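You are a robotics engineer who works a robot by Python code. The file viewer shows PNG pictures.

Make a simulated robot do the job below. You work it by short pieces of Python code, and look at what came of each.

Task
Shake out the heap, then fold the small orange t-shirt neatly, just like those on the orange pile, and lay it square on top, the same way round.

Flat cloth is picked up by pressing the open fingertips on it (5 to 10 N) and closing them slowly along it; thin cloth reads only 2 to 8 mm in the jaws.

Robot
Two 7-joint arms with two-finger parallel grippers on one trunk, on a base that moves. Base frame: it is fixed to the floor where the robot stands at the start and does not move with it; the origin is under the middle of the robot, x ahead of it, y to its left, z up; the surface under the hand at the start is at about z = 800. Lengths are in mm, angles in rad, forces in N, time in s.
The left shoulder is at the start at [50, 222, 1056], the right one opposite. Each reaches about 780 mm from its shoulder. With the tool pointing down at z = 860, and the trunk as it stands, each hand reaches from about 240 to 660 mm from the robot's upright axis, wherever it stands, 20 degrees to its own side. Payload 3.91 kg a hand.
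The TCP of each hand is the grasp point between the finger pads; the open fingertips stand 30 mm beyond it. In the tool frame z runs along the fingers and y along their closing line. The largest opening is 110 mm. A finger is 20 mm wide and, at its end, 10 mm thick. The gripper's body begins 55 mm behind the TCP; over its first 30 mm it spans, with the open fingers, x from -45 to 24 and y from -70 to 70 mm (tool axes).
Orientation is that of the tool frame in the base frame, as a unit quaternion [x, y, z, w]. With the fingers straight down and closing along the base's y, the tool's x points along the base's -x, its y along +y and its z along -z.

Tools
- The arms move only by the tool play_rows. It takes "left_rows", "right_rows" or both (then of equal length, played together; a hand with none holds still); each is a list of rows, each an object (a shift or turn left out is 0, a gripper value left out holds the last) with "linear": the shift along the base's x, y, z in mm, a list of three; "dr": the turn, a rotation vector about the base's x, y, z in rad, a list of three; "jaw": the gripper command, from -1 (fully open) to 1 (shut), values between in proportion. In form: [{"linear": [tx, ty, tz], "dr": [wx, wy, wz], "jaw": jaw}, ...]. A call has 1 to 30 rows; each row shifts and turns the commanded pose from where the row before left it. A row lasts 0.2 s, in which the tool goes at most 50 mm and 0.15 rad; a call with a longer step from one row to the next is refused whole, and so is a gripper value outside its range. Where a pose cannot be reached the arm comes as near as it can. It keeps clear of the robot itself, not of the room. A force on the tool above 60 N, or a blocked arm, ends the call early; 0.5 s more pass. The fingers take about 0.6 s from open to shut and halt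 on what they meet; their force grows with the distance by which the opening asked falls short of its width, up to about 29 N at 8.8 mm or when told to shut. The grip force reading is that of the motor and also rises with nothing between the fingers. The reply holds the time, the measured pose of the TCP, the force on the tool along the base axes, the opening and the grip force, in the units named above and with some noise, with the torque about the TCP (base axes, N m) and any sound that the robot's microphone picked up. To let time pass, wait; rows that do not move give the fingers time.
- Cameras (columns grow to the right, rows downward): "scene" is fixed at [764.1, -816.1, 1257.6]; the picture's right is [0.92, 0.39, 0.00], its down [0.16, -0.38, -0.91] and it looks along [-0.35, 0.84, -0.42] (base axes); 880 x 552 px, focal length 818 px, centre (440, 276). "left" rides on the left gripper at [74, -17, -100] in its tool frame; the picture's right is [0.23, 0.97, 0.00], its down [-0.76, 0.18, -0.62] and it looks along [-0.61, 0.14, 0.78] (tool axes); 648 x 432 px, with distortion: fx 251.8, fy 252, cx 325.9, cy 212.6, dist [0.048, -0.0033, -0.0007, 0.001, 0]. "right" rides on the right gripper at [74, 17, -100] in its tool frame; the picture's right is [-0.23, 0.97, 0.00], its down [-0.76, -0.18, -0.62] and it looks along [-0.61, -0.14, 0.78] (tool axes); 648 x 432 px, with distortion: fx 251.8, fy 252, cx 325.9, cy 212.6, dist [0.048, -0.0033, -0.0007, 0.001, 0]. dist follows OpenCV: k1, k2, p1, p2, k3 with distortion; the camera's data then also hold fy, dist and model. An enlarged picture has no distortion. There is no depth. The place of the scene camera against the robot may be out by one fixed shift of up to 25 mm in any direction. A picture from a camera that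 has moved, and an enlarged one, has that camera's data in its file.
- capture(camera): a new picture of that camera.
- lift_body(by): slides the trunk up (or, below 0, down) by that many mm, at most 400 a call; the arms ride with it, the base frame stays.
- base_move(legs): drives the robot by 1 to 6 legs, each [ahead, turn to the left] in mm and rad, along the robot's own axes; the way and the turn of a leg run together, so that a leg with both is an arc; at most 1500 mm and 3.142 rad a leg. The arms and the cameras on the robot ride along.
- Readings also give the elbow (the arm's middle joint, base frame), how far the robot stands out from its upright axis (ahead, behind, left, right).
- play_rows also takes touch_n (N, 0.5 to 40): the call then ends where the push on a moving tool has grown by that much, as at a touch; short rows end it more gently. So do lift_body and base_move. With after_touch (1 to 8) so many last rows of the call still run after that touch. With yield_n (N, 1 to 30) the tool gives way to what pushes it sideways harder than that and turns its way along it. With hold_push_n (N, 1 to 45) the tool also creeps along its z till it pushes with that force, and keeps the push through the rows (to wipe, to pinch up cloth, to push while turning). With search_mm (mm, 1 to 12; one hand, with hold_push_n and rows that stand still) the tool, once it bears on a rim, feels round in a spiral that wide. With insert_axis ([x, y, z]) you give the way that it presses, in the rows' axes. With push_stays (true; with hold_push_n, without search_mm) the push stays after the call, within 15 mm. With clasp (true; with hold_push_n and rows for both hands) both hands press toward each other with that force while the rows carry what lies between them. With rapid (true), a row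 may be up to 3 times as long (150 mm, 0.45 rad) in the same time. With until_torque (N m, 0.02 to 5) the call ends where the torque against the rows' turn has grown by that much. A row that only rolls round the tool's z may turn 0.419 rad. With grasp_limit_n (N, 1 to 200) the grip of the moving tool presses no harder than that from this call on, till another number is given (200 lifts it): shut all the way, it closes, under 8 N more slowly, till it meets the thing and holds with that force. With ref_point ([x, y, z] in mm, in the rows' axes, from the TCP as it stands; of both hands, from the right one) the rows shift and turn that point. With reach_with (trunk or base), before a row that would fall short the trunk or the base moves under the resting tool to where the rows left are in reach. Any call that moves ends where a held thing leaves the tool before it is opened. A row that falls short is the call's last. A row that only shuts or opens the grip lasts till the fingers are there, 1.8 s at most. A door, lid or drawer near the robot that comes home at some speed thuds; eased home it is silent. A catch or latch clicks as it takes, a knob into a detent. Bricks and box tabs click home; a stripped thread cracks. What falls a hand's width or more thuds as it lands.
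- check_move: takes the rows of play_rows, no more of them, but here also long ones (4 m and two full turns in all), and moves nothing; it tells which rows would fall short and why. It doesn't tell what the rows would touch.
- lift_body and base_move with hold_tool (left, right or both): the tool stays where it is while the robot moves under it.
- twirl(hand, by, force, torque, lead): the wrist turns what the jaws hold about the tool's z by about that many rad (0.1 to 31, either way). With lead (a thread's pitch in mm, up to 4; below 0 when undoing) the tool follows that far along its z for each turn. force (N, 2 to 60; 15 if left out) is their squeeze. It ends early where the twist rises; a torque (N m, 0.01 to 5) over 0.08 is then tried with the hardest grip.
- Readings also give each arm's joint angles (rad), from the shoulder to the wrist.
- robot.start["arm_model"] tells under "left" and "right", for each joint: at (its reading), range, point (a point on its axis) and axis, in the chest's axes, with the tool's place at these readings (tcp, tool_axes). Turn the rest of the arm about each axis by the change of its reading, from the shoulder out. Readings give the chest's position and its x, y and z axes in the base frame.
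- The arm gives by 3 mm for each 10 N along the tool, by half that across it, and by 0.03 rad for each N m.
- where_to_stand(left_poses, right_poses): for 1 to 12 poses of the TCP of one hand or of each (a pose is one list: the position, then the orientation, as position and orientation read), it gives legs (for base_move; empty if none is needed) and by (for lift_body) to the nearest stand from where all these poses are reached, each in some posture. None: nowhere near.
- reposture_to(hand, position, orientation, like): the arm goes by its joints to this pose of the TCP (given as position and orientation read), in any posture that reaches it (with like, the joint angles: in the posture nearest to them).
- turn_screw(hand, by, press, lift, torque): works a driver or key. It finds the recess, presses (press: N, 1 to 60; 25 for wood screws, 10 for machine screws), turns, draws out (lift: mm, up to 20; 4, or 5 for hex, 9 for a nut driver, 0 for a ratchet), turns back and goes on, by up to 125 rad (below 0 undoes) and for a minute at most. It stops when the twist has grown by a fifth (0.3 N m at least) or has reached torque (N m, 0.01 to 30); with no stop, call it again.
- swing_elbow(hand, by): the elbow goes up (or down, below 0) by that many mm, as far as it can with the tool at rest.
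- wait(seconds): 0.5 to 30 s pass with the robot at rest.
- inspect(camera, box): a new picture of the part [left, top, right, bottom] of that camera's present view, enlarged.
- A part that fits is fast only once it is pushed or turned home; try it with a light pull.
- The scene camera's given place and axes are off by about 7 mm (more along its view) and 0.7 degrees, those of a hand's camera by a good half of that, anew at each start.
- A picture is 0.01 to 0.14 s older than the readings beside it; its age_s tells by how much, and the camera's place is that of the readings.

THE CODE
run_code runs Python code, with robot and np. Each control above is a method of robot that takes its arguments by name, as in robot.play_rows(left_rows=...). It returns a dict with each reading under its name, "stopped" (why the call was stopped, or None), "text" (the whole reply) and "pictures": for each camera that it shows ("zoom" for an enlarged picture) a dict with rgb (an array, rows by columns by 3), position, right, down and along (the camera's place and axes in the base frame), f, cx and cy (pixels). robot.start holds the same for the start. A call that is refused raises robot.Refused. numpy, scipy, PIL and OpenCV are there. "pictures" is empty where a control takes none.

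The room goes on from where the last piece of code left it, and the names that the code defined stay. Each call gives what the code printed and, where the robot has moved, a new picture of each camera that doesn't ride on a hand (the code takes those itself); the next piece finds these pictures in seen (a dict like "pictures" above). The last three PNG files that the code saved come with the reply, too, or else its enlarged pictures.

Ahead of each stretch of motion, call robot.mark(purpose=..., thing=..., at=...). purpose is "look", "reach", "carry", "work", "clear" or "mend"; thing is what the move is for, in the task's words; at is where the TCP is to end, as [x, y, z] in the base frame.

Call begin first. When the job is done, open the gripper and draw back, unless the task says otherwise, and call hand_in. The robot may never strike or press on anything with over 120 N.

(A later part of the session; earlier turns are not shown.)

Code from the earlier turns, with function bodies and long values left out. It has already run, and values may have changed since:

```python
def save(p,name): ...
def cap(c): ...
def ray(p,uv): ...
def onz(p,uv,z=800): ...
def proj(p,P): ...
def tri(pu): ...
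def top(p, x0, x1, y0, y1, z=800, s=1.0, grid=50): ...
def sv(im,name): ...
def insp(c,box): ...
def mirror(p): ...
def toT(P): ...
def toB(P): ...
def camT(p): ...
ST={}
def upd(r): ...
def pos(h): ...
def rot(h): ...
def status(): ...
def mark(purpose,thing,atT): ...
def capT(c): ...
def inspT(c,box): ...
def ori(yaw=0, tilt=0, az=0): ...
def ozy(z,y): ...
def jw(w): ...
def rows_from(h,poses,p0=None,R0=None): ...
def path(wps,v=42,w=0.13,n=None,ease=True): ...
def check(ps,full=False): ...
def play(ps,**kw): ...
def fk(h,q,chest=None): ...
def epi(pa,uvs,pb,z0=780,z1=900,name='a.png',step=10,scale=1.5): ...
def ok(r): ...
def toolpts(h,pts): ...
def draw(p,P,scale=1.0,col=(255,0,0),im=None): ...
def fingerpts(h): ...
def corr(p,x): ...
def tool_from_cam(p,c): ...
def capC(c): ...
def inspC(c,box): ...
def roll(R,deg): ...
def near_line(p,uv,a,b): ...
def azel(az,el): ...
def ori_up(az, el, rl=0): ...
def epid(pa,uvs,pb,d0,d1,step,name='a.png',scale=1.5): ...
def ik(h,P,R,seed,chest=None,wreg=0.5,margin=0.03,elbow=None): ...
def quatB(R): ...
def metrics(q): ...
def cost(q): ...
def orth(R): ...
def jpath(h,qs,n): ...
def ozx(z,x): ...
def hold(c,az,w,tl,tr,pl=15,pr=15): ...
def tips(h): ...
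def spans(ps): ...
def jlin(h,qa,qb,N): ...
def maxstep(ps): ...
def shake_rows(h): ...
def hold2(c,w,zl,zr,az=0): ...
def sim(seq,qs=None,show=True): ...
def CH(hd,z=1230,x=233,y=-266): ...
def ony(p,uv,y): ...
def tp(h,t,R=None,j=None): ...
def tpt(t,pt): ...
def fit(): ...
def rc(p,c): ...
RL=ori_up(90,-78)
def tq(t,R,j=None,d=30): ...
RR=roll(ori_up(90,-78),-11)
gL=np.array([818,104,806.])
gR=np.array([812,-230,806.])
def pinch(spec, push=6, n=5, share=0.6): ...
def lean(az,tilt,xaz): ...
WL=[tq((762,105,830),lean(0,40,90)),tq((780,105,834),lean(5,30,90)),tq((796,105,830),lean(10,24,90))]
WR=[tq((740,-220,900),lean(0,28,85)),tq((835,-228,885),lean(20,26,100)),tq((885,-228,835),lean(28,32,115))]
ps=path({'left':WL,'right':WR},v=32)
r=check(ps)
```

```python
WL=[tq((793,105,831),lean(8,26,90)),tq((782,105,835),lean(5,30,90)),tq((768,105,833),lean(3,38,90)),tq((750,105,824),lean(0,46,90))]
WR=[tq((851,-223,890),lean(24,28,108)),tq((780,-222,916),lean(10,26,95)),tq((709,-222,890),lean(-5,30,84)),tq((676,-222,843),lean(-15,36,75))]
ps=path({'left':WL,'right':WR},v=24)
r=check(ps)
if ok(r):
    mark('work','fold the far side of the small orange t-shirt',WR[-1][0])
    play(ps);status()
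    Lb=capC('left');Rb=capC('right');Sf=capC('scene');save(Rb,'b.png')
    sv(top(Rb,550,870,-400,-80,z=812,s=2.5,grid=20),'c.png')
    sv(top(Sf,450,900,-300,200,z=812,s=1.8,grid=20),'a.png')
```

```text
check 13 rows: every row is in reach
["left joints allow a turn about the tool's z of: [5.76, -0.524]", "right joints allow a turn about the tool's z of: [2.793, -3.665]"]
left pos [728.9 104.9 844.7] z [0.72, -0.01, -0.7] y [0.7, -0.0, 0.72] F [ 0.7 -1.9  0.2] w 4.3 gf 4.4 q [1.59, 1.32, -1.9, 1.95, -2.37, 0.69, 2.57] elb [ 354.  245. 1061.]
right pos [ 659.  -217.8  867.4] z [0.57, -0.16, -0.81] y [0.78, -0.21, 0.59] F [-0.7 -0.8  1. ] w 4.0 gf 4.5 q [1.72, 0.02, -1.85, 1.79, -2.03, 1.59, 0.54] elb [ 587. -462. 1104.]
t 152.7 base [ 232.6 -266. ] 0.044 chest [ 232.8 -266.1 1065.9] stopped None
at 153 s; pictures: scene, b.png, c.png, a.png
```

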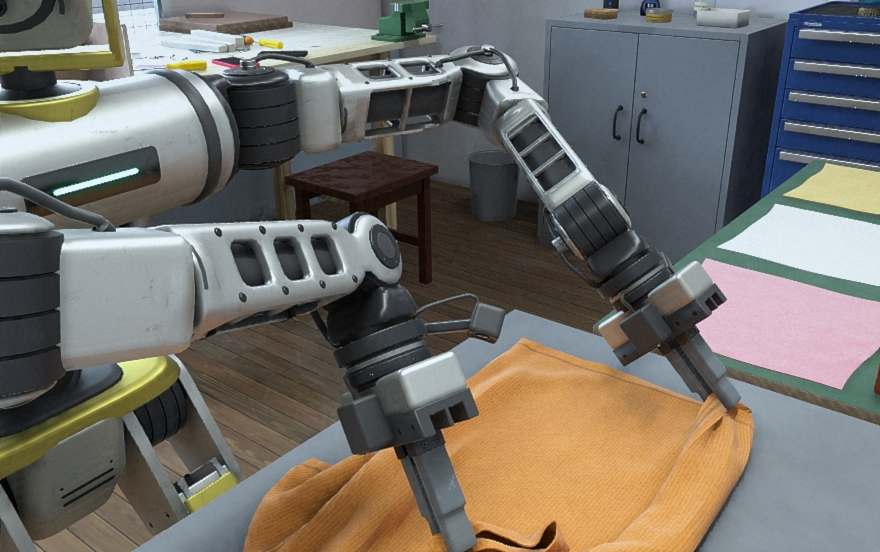

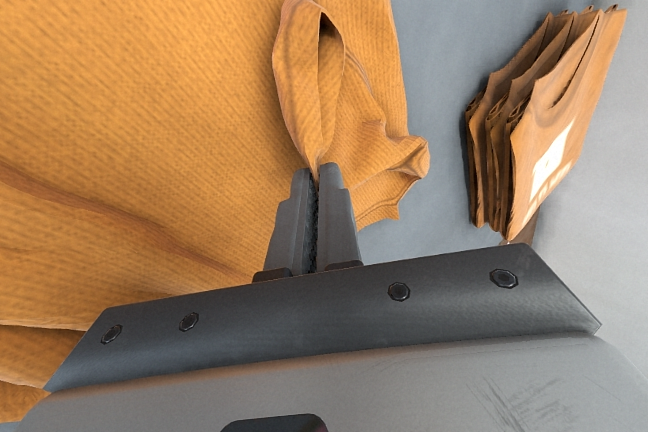

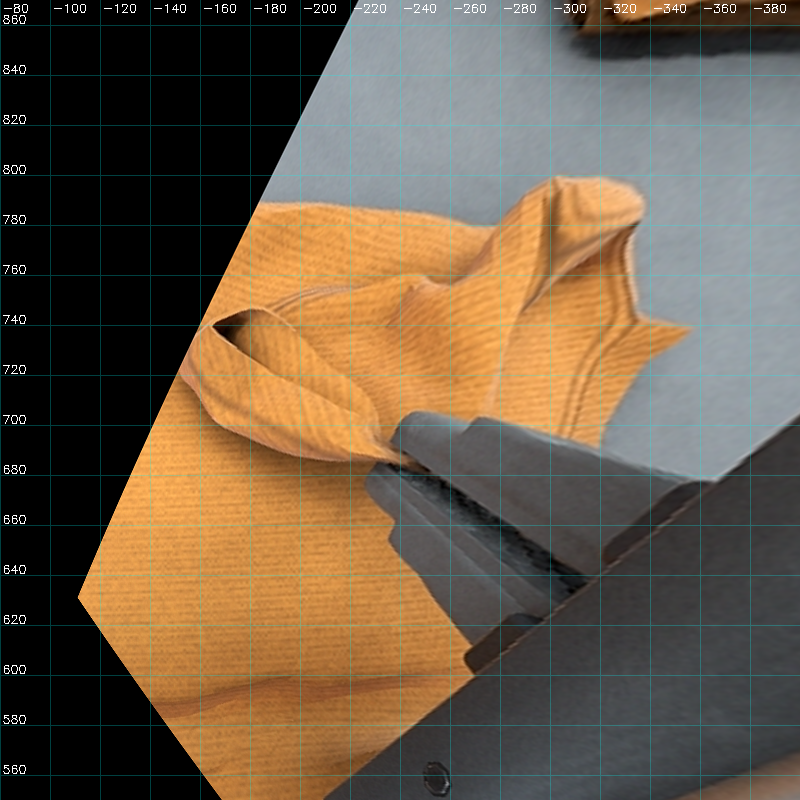

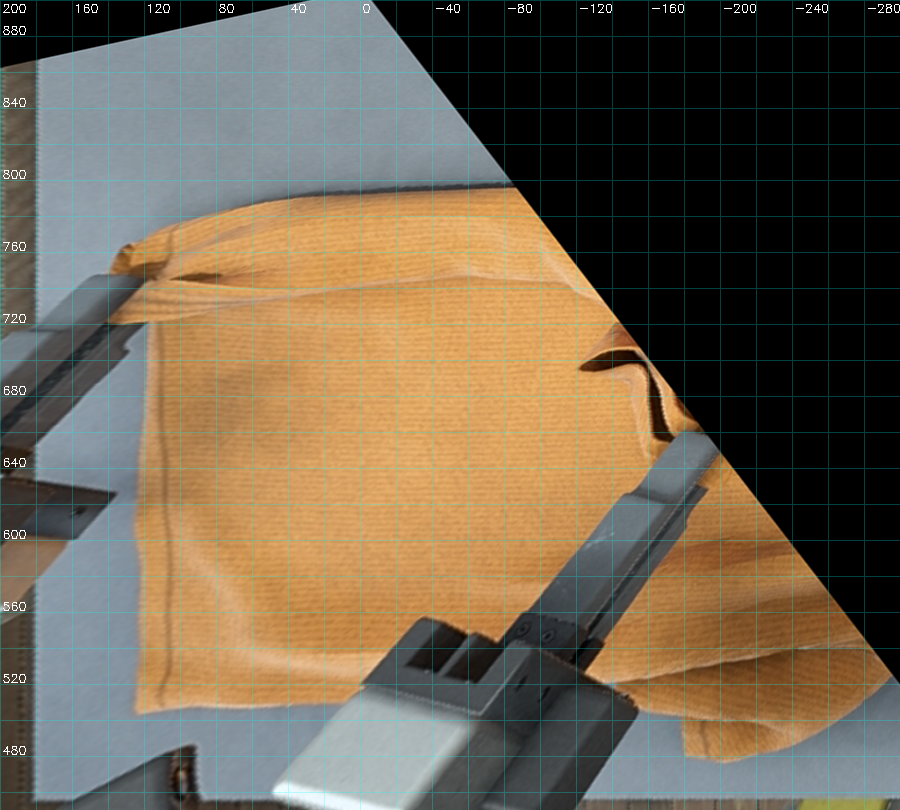

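```python
WL=[tq((745,108,821),lean(0,46,90))]
WR=[tq((646,-216,830),lean(-18,38,70))]
ps=path({'left':WL,'right':WR},v=12)
r=check(ps)
if ok(r):
    play(ps);status()
    Lb=capC('left');Rb=capC('right');Sf=capC('scene');save(Rb,'b.png')
    sv(top(Rb,550,870,-400,-80,z=812,s=2.5,grid=20),'c.png')
    sv(top(Sf,450,900,-300,200,z=812,s=1.8,grid=20),'a.png')
```

```text
check 4 rows: every row is in reach
["left joints allow a turn about the tool's z of: [5.76, -0.349]", "right joints allow a turn about the tool's z of: [2.443, -3.84]"]
left pos [723.2 108.6 841.6] z [0.72, 0.0, -0.7] y [0.7, 0.0, 0.72] F [ 1.  -3.1  0.1] w 4.3 gf 4.2 q [1.58, 1.34, -1.9, 1.96, -2.38, 0.69, 2.58] elb [ 348.  247. 1060.]
right pos [ 628.  -210.1  854.2] z [0.59, -0.18, -0.78] y [0.74, -0.27, 0.62] F [-0.5 -0.5  0.2] w 4.0 gf 4.8 q [1.68, -0.05, -1.87, 1.83, -2.06, 1.67, 0.73] elb [ 585. -440. 1093.]
t 154.4 base [ 232.6 -266. ] 0.044 chest [ 232.8 -266.  1065.9] stopped None
at 154 s; pictures: scene, b.png, c.png, a.png
```

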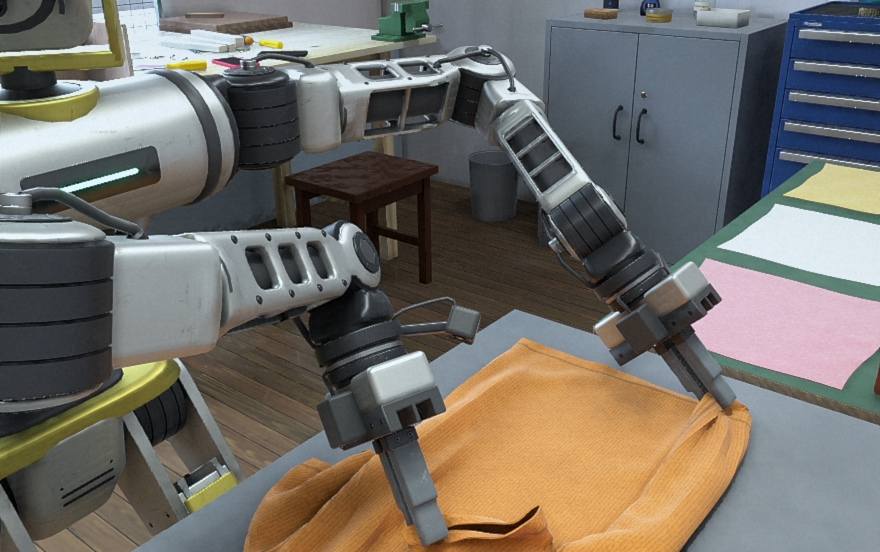

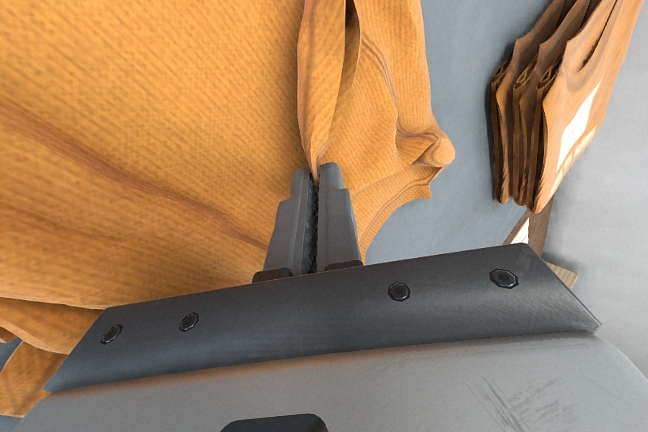

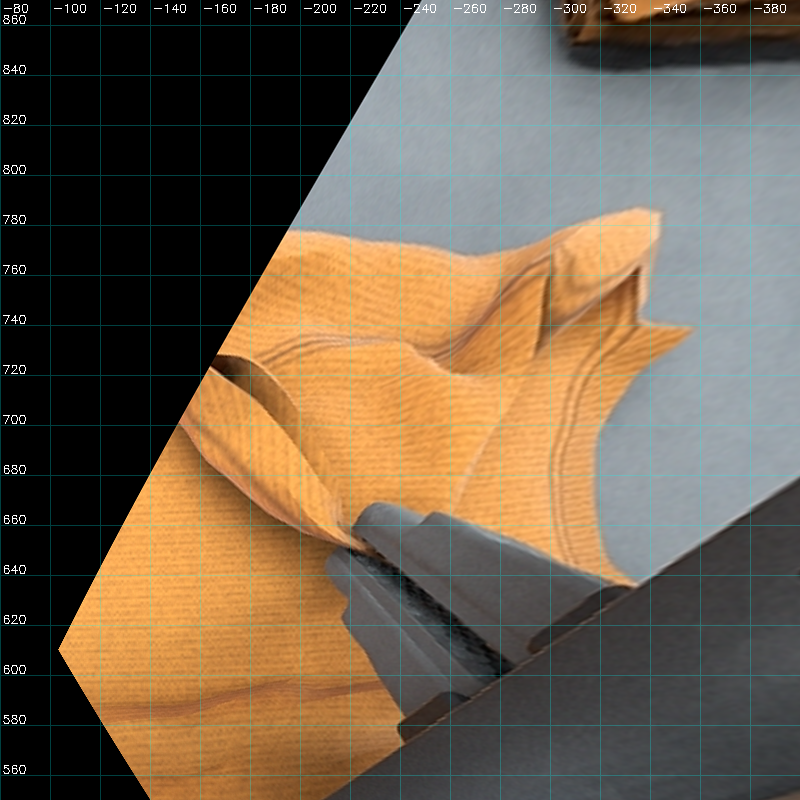

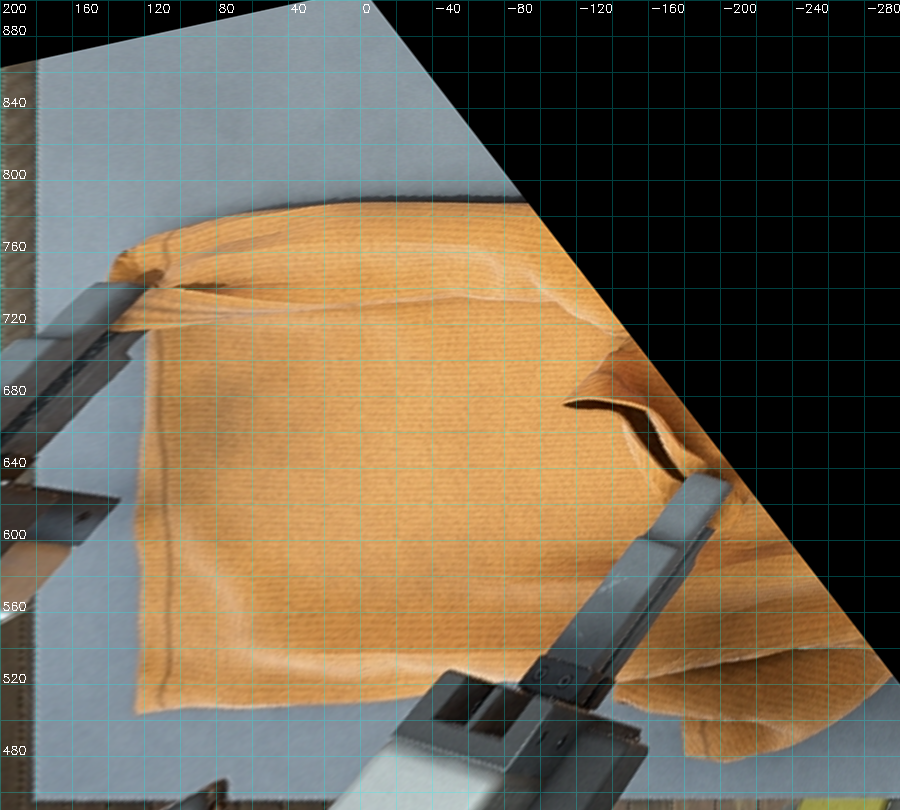

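```python
WR=[tq((654,-190,828),lean(-20,38,66))]
ps=path({'right':WR},v=10)
r=check(ps)
if ok(r):
    play(ps);status()
    Rb=capC('right');Sf=capC('scene');Rz=inspC('right',[300,60,540,260]);save(Rz,'b.png')
    sv(top(Rb,550,870,-400,-80,z=812,s=2.5,grid=20),'c.png')
```

```text
check 4 rows: every row is in reach
["right joints allow a turn about the tool's z of: [2.443, -3.84]"]
left pos [723.4 108.5 841.7] z [0.72, 0.0, -0.7] y [0.7, 0.0, 0.72] F [ 0.8 -3.  -0.1] w 4.3 gf 4.6 q [1.58, 1.34, -1.9, 1.96, -2.38, 0.69, 2.58] elb [ 348.  247. 1060.]
right pos [ 637.  -183.8  850.9] z [0.58, -0.21, -0.79] y [0.72, -0.32, 0.62] F [-1.4 -1.9  0.3] w 4.0 gf 5.1 q [1.66, -0.14, -1.86, 1.68, -2.05, 1.68, 0.73] elb [ 580. -414. 1085.]
t 155.5 base [ 232.6 -266. ] 0.044 chest [ 232.9 -266.  1065.9] stopped None
at 156 s; pictures: scene, b.png, c.png
```

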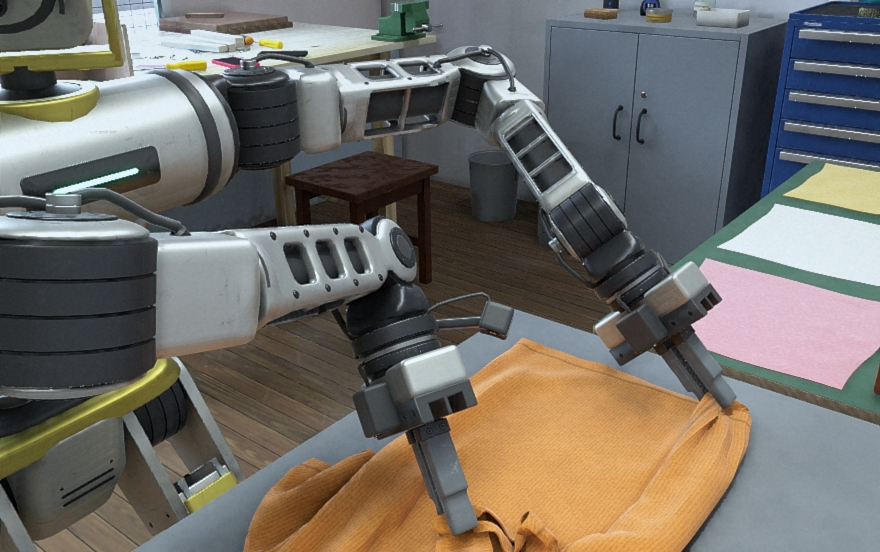

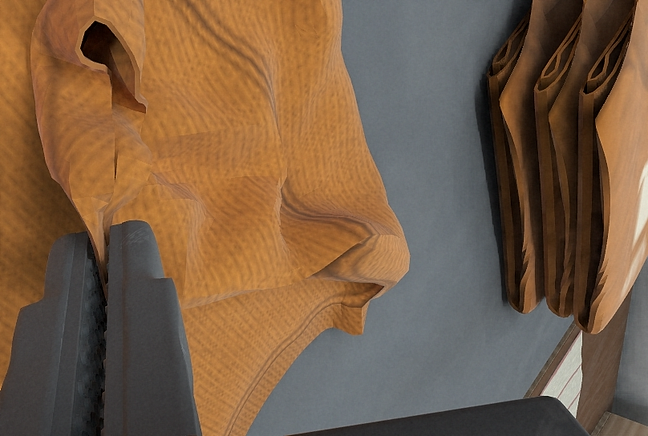

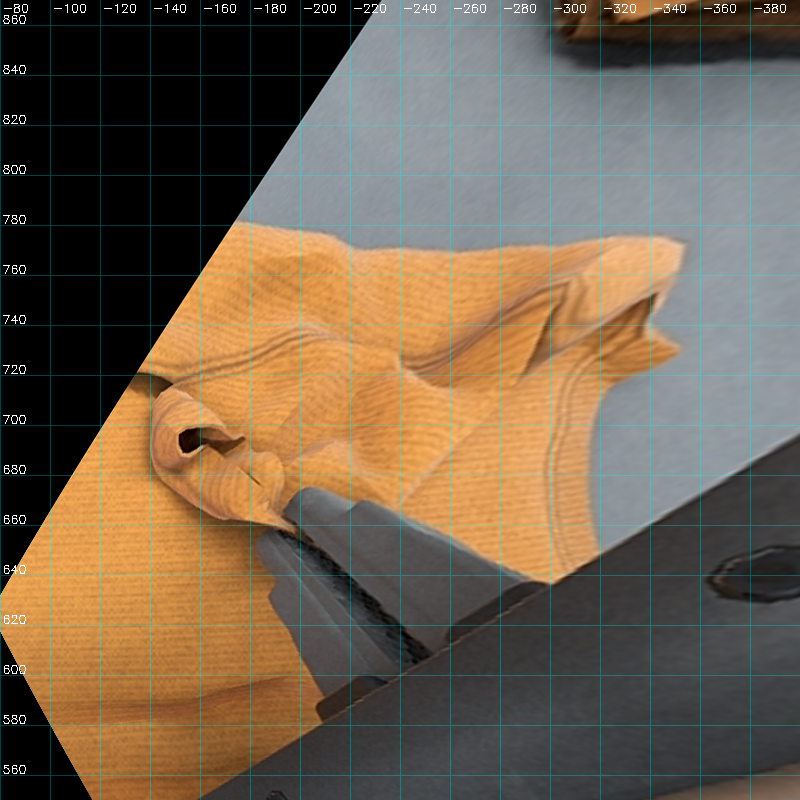

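```python
WR=[tq((712,-203,890),lean(-8,32,78)),tq((790,-208,918),lean(5,28,88))]
WR2=[tq((712,-203,893),lean(-8,32,78)),tq((670,-201,828),lean(-20,38,66))]
ps=path({'right':WR+WR2},v=26)
r=check(ps)
if ok(r):
    play(ps);status()
    Rb=capC('right');Sf=capC('scene');Rz=inspC('right',[300,60,540,260]);save(Rz,'b.png')
    sv(top(Rb,550,870,-400,-80,z=812,s=2.5,grid=20),'c.png')
```

```text
check 15 rows: every row is in reach
["right joints allow a turn about the tool's z of: [2.618, -3.84]"]
left pos [723.4 108.5 841.7] z [0.72, 0.0, -0.7] y [0.7, 0.0, 0.72] F [ 0.7 -3.  -0.1] w 4.3 gf 4.8 q [1.58, 1.34, -1.9, 1.96, -2.38, 0.69, 2.58] elb [ 348.  247. 1060.]
right pos [ 653.  -194.8  852.4] z [0.57, -0.21, -0.79] y [0.72, -0.33, 0.61] F [-2.4 -0.5  0.5] w 4.0 gf 5.0 q [1.66, -0.09, -1.86, 1.68, -2.05, 1.65, 0.69] elb [ 584. -428. 1087.]
t 159.1 base [ 232.6 -266. ] 0.044 chest [ 232.9 -266.  1065.9] stopped None
at 159 s; pictures: scene, b.png, c.png
```

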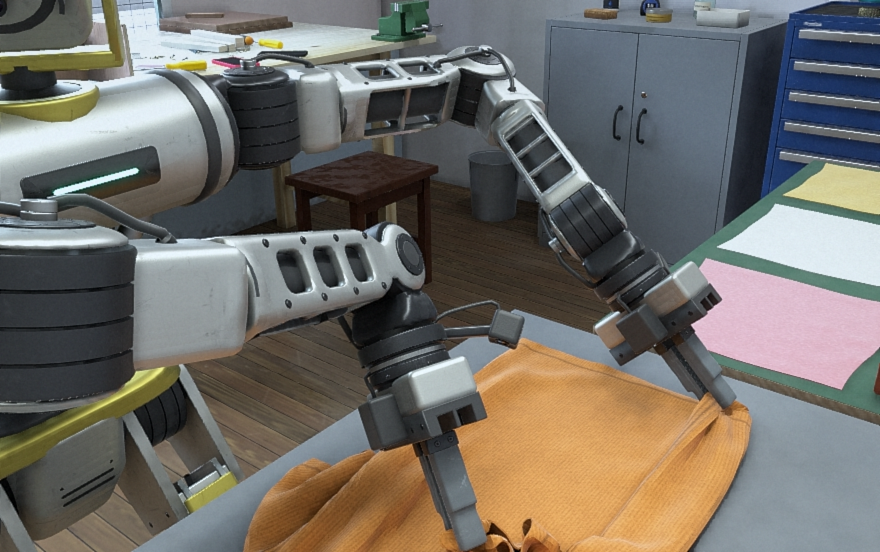

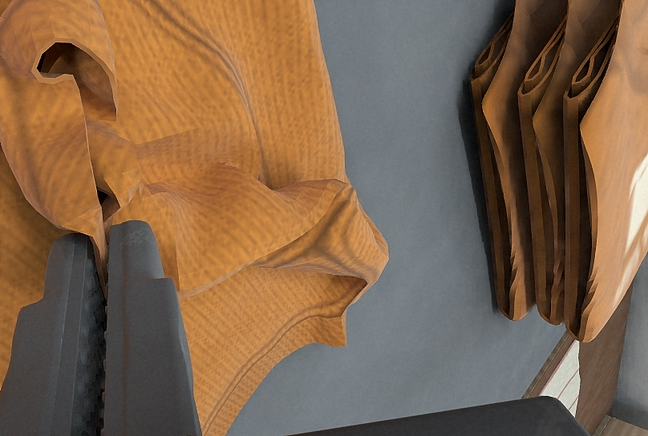

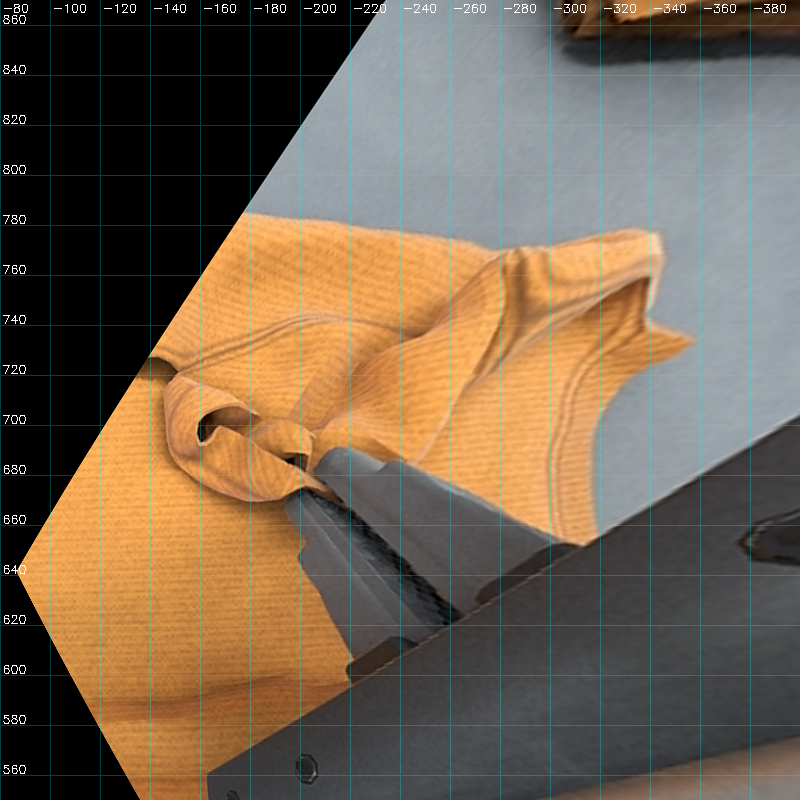

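```python
Rl=rot('left');pl=pos('left');Rr=rot('right');pr=pos('right')
pr2=tq((664,-220,826),Rr)[0]
mark('clear','far side of the small orange t-shirt',pr2)
RLn=ori_up(90,-85);RRn=ori_up(90,-80)
pre={'left':[(pl,Rl),(pl,Rl),(pl,Rl),(pl+[0,0,3],Rl,jw(16)),(pl+[-3,0,7],Rl,jw(24)),(pl+[-14,0,14],Rl,jw(24))],
     'right':[((pr+pr2)/2,Rr),(pr2,Rr),(pr2,Rr),(pr2+[0,0,3],Rr,jw(16)),(pr2+[-3,0,7],Rr,jw(26)),(pr2+[-14,2,16],Rr,jw(26))]}
play(pre)
ps=path({'left':[(pl+[-45,0,45],Rl,jw(30)),([620,60,1000],RLn,jw(50))],'right':[(pr2+[-36,8,50],Rr,jw(30)),([610,-215,1020],RRn,jw(50))]},v=38)
r=check(ps)
if ok(r):
    mark('reach','near cuff and near hem corner of the small orange t-shirt',[520,110,830])
    play(ps);status()
    Lb=capC('left');Rb=capC('right');Sf=capC('scene')
    Rz=inspC('right',[150,20,510,260]);Lz=inspC('left',[150,20,510,260]);save(Rz,'a.png')
    sv(top(Rz,430,830,-400,-60,z=810,s=2.4,grid=20),'b.png');sv(top(Lz,430,830,-160,180,z=810,s=2.4,grid=20),'c.png')
```

```text
["left joints allow a turn about the tool's z of: [5.76, -0.349]", "right joints allow a turn about the tool's z of: [2.443, -3.84]"]
check 9 rows: every row is in reach
["left joints allow a turn about the tool's z of: [5.236, -0.698]", "right joints allow a turn about the tool's z of: [3.665, -2.967]"]
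left pos [ 619.7   60.2 1000. ] z [0.0, 0.09, -1.0] y [1.0, -0.0, 0.0] F [ 0.8 -1.1 -1.1] w 50.4 gf 0.1 q [1.99, 1.11, -1.67, 1.89, -1.38, 1.83, 2.31] elb [ 400.  222. 1125.]
right pos [ 610.4 -214.8 1019.9] z [0.0, 0.17, -0.99] y [1.0, 0.0, 0.0] F [-0.7 -0.8 -0.3] w 50.4 gf 0.0 q [1.77, 0.23, -1.33, 1.67, -1.33, 1.66, -0.04] elb [ 581. -524. 1130.]
t 163.9 base [ 232.6 -266. ] 0.044 chest [ 232.9 -266.  1065.8] stopped None
at 164 s; pictures: scene, a.png, b.png, c.png
```

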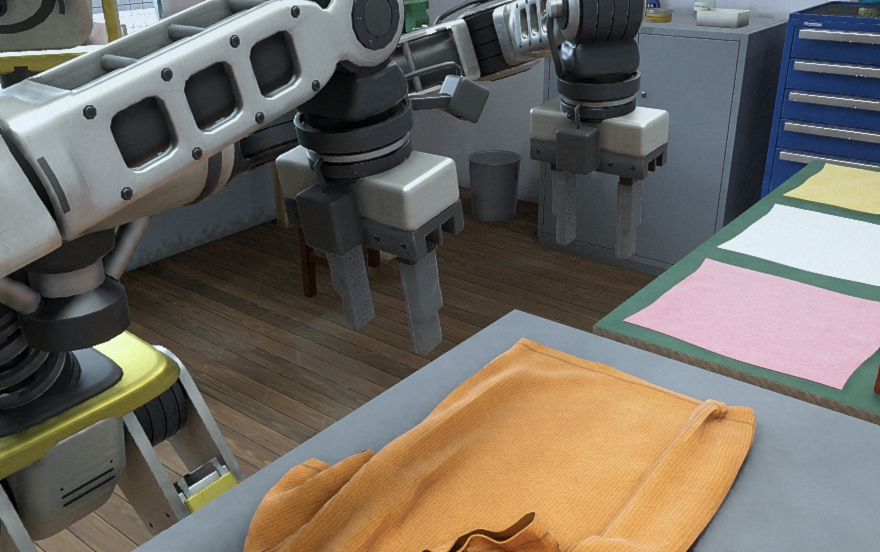

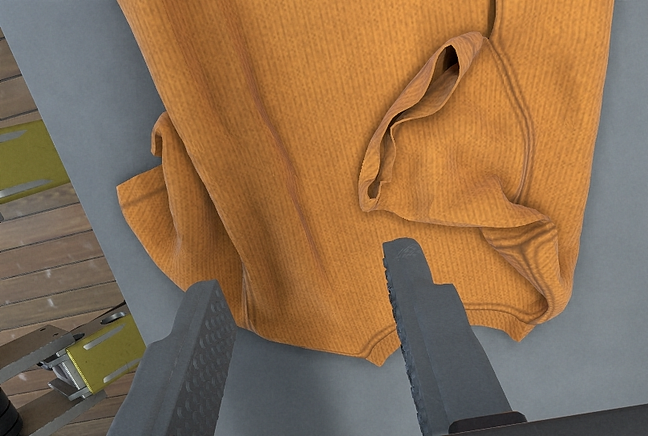

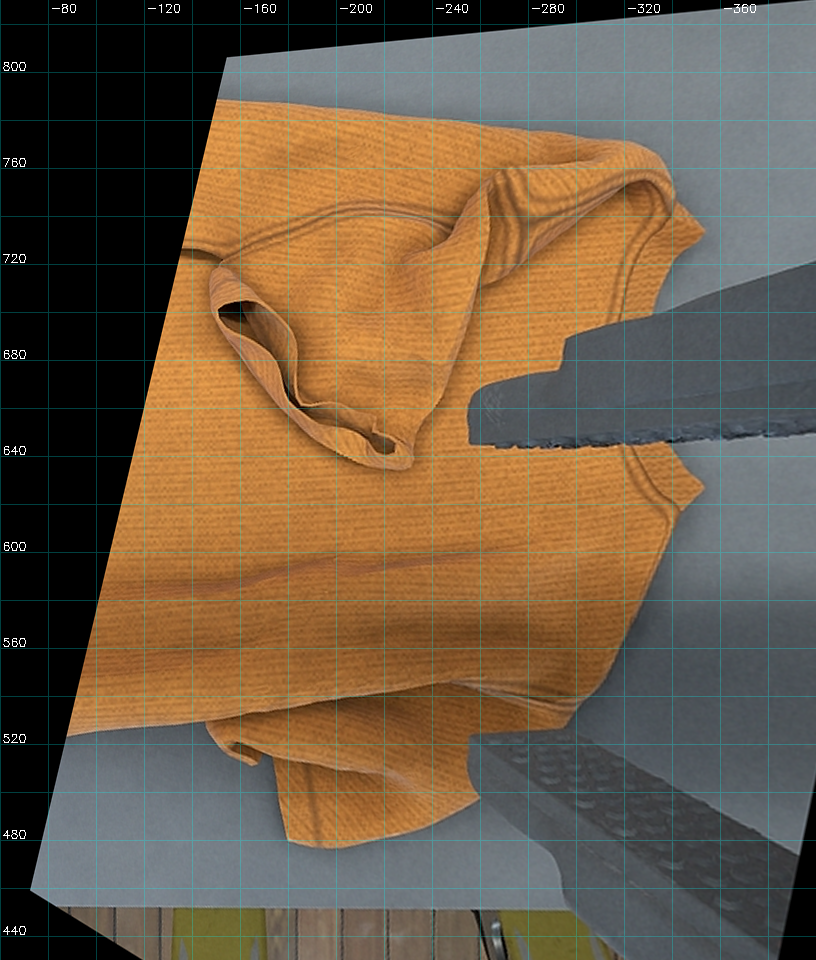

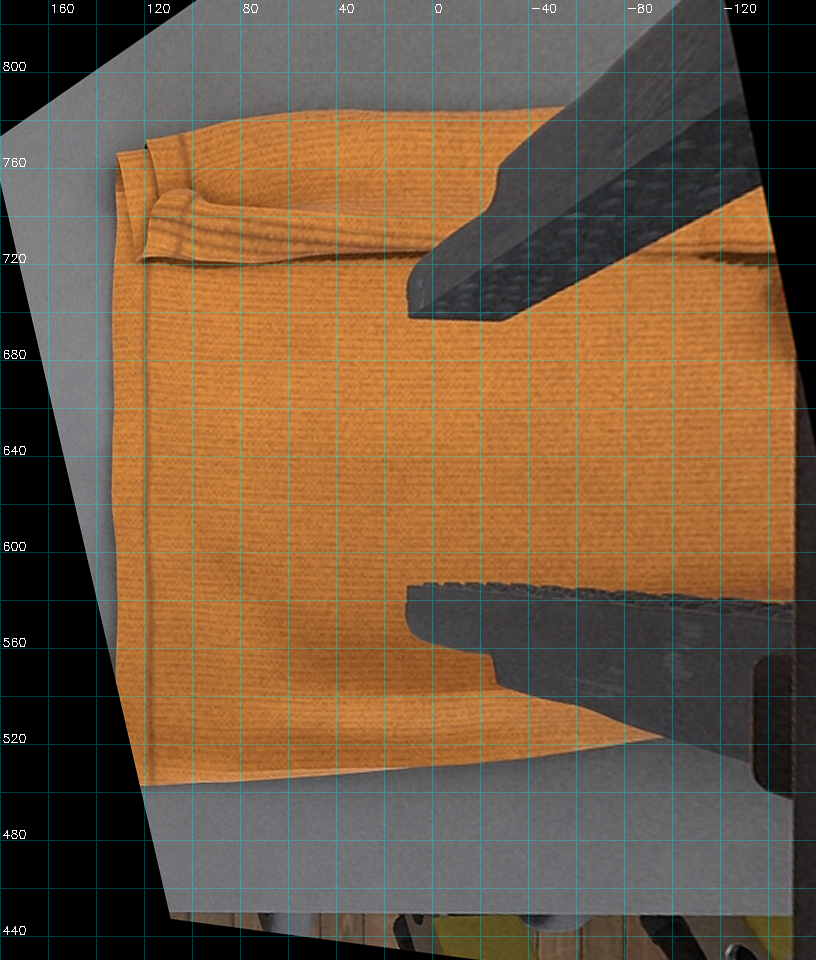

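```python
Sz=inspC('scene',[400,470,620,552]);save(Sz,'a.png')
epi(Rz,[(478,33),(440,52),(395,110),(362,175),(450,70),(555,222)],Sz,z0=800,z1=860,name='b.png',scale=1.2)
save(inspC('right',[330,20,490,230]),'c.png')
```

```text
at 164 s; pictures: a.png, b.png, c.png
```

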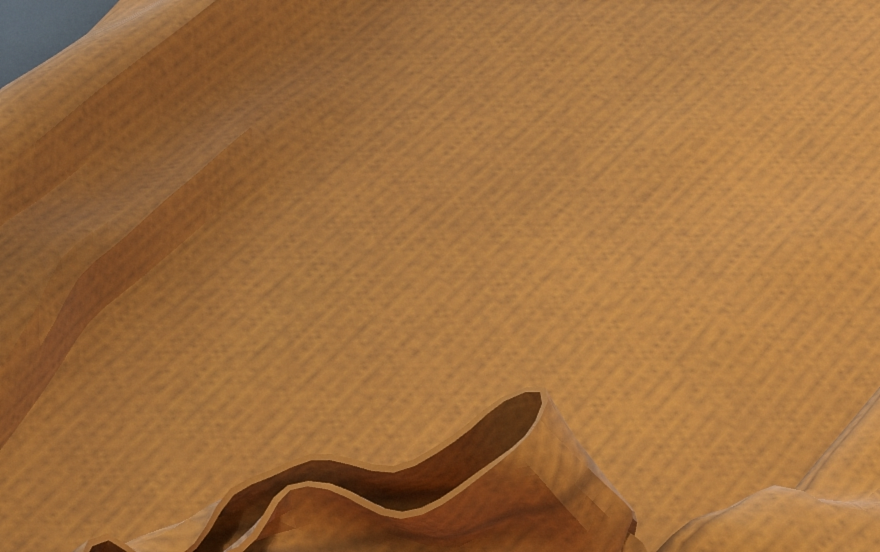

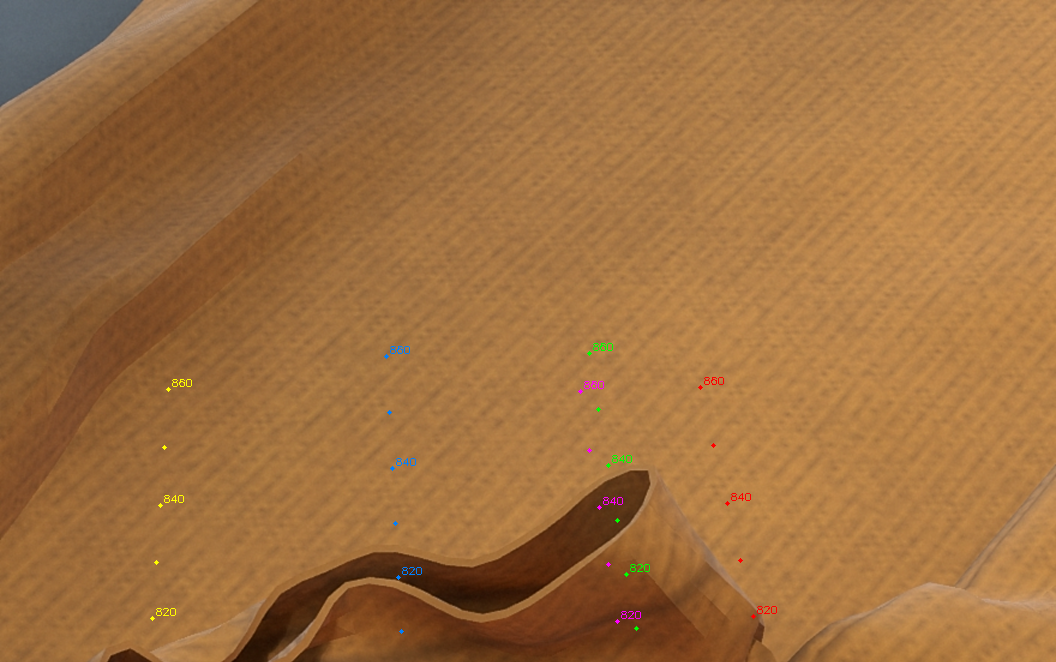

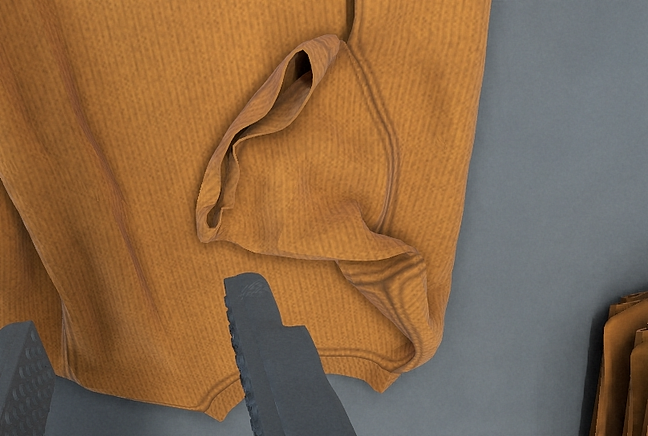

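```python
Rs=lean(90,8,125)
ps=path({'right':[tq((706,-200,860),Rs,jw(26)),tq((706,-192,824),Rs,jw(26)),tq((680,-169,817),Rs),tq((650,-143,815),Rs),tq((630,-140,850),Rs),tq((640,-200,930),lean(90,8,105))]},v=26)
r=check(ps)
if ok(r):
    mark('work','far cuff of the small orange t-shirt (smooth it flat)',tq((650,-143,815),Rs)[0])
    play(ps);status()
    Rb=capC('right');Sf=capC('scene');save(Rb,'a.png')
    sv(top(Rb,430,830,-400,-60,z=810,s=2.4,grid=20),'b.png')
```

```text
check 17 rows: every row is in reach
["right joints allow a turn about the tool's z of: [3.316, -2.618]"]
left pos [619.7  60.4 999.9] z [0.0, 0.09, -1.0] y [1.0, -0.0, 0.0] F [ 1.  -0.5 -1.1] w 50.4 gf 0.1 q [1.99, 1.11, -1.67, 1.89, -1.38, 1.83, 2.31] elb [ 400.  222. 1125.]
right pos [ 639.2 -204.4  959.3] z [-0.0, 0.14, -0.99] y [0.97, 0.26, 0.04] F [-1.4 -0.9 -0.5] w 26.3 gf 0.1 q [1.65, 0.19, -1.4, 1.59, -1.47, 1.62, -0.37] elb [ 588. -510. 1092.]
t 167.8 base [ 232.6 -266. ] 0.044 chest [ 232.9 -265.9 1065.8] stopped None
at 168 s; pictures: scene, a.png, b.png
```

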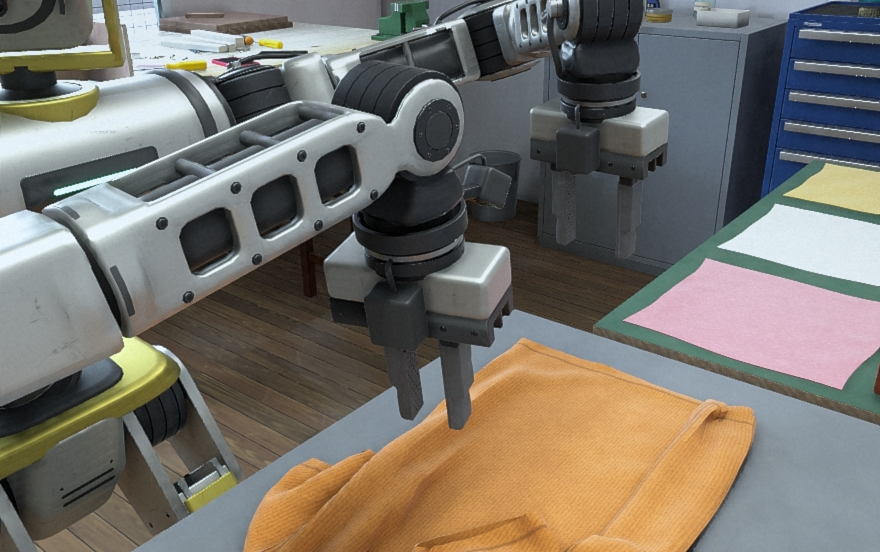

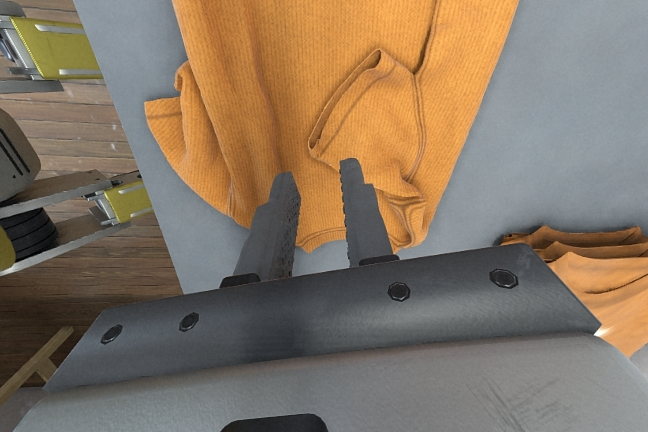

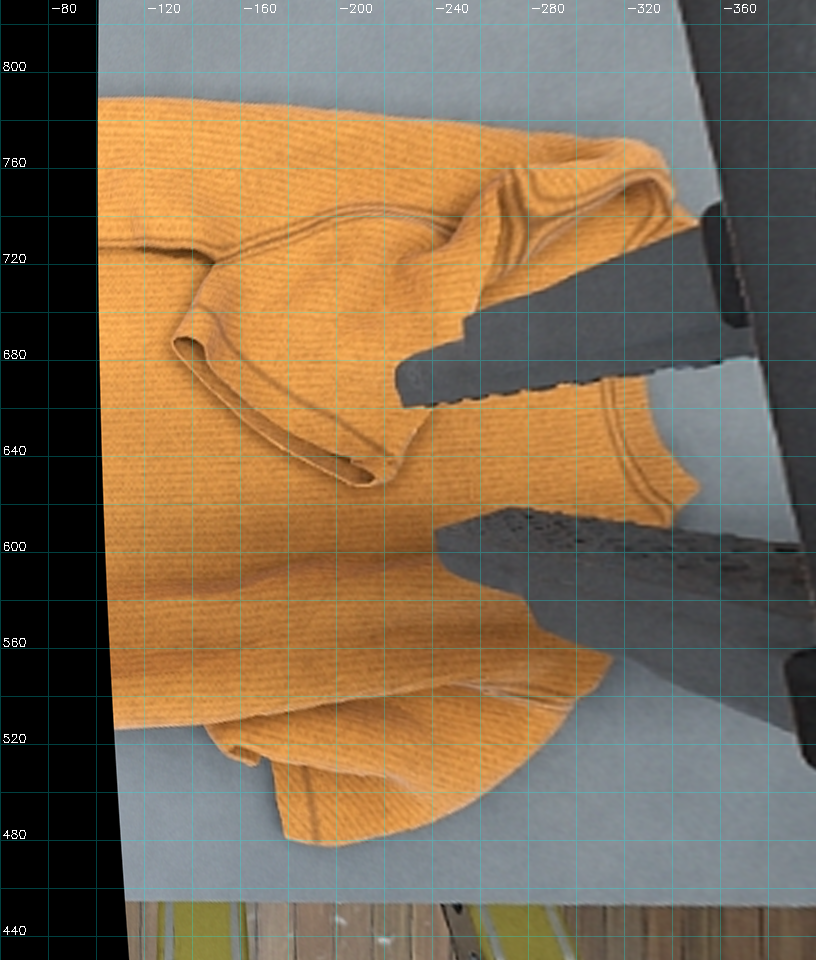

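```python
Rz2=inspC('right',[350,160,470,270]);save(Rz2,'a.png')
epi(Rz,[(553,222),(518,205),(482,230),(565,300),(545,295),(497,180)],Rz2,z0=800,z1=860,name='b.png',scale=1.5)
for uv in [(553,222),(518,205),(482,230),(565,300),(545,295),(497,180)]: print(uv,onz(Rz,uv,820),onz(Rz,uv,835))
```

```text
(553, 222) [[ 754.  -263.1  820. ]] [[ 748.  -257.9  835. ]]
(518, 205) [[ 732.5 -247.2  820. ]] [[ 727.5 -242.8  835. ]]
(482, 230) [[ 709.3 -258.4  820. ]] [[ 705.5 -253.5  835. ]]
(565, 300) [[ 762.7 -320.8  820. ]] [[ 756.2 -312.9  835. ]]
(545, 295) [[ 749.2 -314.   820. ]] [[ 743.4 -306.4  835. ]]
(497, 180) [[ 720.2 -228.9  820. ]] [[ 715.8 -225.4  835. ]]
at 168 s; pictures: a.png, b.png
```

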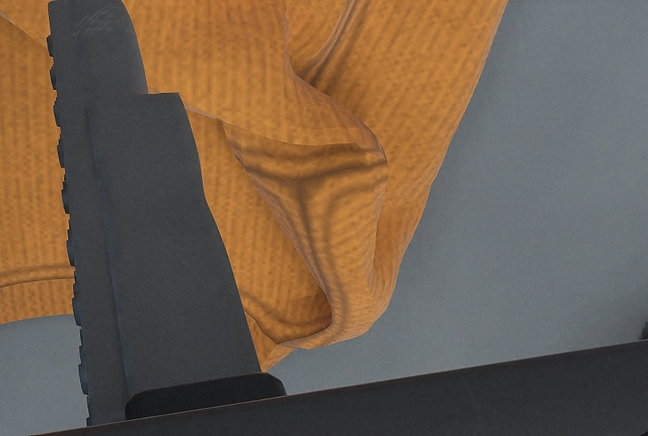

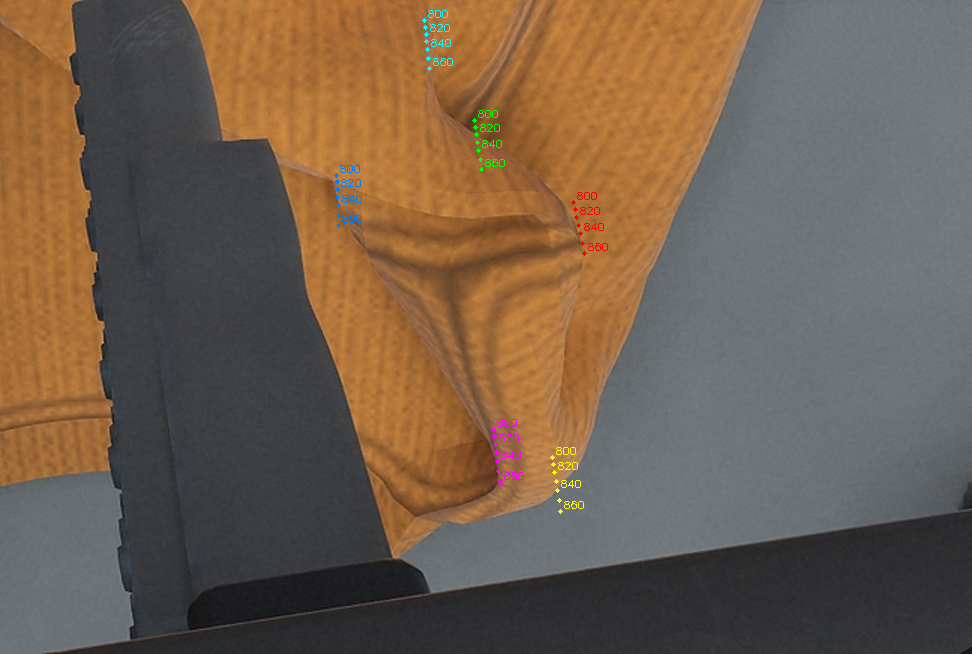

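```python
Rs=lean(90,8,85)
ps=path({'right':[tq((742,-218,850),Rs,jw(16)),tq((742,-228,824),Rs,jw(16)),tq((736,-268,819),Rs),tq((730,-300,814),Rs),tq((728,-300,840),Rs),tq((690,-270,930),lean(90,8,88),jw(30))]},v=26)
r=check(ps)
if ok(r):
    mark('work','far shoulder of the small orange t-shirt (smooth it flat)',tq((730,-300,814),Rs)[0])
    play(ps);status()
    Rb=capC('right');Sf=capC('scene');save(inspC('right',[220,40,490,240]),'a.png')
    sv(top(Rb,430,830,-400,-60,z=810,s=2.4,grid=20),'b.png')
```

```text
check 15 rows: every row is in reach
["right joints allow a turn about the tool's z of: [3.316, -2.618]"]
left pos [ 619.7   60.1 1000. ] z [0.0, 0.09, -1.0] y [1.0, -0.0, 0.0] F [ 0.8 -0.2 -1.2] w 50.4 gf 0.1 q [1.99, 1.11, -1.67, 1.89, -1.38, 1.83, 2.31] elb [ 400.  222. 1125.]
right pos [ 690.  -274.5  959.9] z [0.0, 0.14, -0.99] y [1.0, -0.03, -0.0] F [-0.2 -0.3  0. ] w 30.2 gf 0.0 q [1.64, 0.36, -1.4, 1.55, -1.46, 1.64, -0.29] elb [ 579. -562. 1090.]
t 171.3 base [ 232.6 -266. ] 0.044 chest [ 232.8 -266.1 1065.8] stopped None
at 171 s; pictures: scene, a.png, b.png
```

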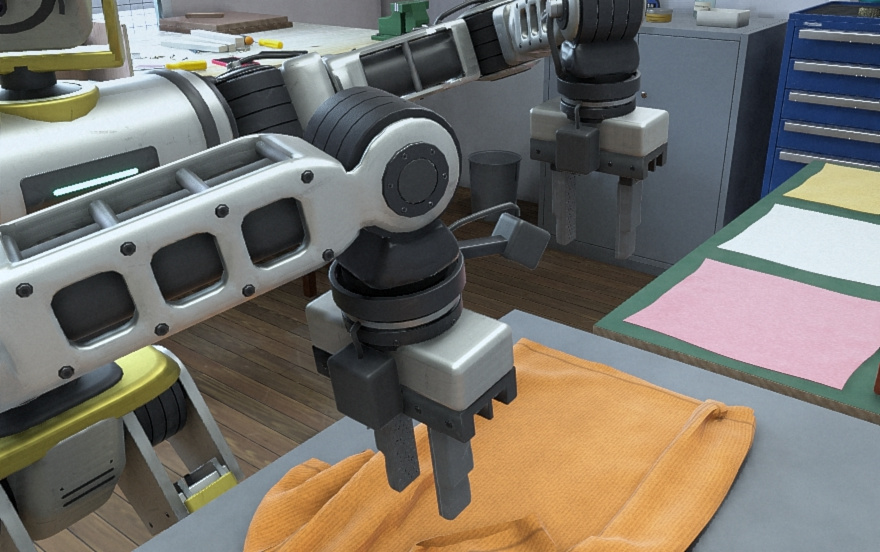

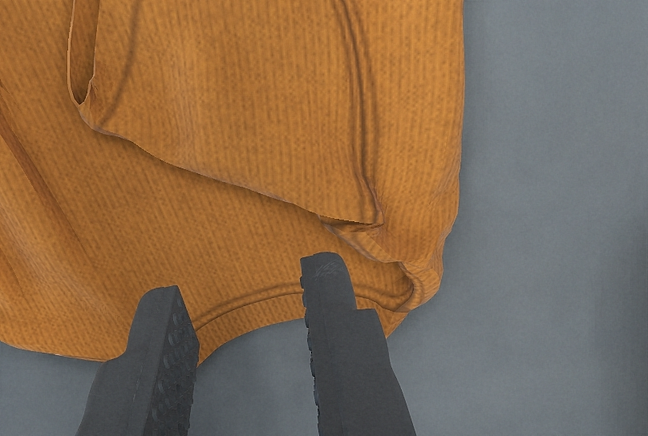

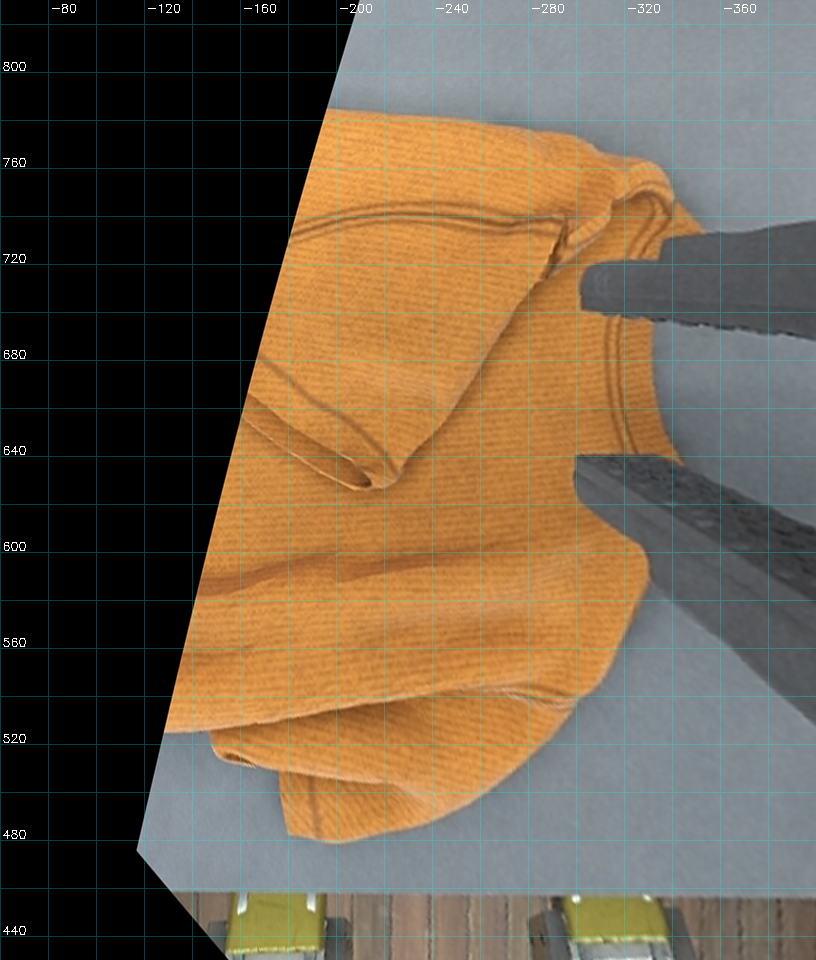

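```python
RL=ori_up(90,-84);RR=lean(110,12,90)
ps=path({'left':[tq((514,112,850),RL,jw(40))],'right':[tq((486,-196,850),RR,jw(34))]},v=38)
r=check(ps)
if ok(r):
    mark('reach','near cuff and near hem corner of the small orange t-shirt',[486,-196,832])
    play(ps);status()
    Lb=capC('left');Rb=capC('right')
    Lz=inspC('left',[200,70,460,243]);Rz=inspC('right',[190,70,450,243])
    sv(top(Lz,440,600,30,190,z=807,s=5,grid=10),'a.png');sv(top(Rz,430,590,-280,-110,z=809,s=5,grid=10),'b.png');save(Rb,'c.png')
```

```text
check 8 rows: every row is in reach
["left joints allow a turn about the tool's z of: [5.236, -0.698]", "right joints allow a turn about the tool's z of: [2.618, -3.316]"]
left pos [513.8 109.2 879.3] z [-0.0, 0.1, -0.99] y [1.0, 0.0, -0.0] F [-0.8 -1.2  0.2] w 40.3 gf 0.1 q [1.8, 1.58, -1.78, 2.31, -1.64, 1.65, 2.26] elb [ 278.  256. 1065.]
right pos [ 488.2 -201.5  879. ] z [-0.07, 0.2, -0.98] y [1.0, -0.0, -0.07] F [-0.4 -0.4  0.4] w 34.2 gf 0.0 q [1.51, 0.2, -1.52, 2.11, -1.61, 1.43, 0.39] elb [ 588. -513. 1048.]
t 173.3 base [ 232.6 -266. ] 0.044 chest [ 232.8 -266.  1065.8] stopped None
at 173 s; pictures: scene, a.png, b.png, c.png
```

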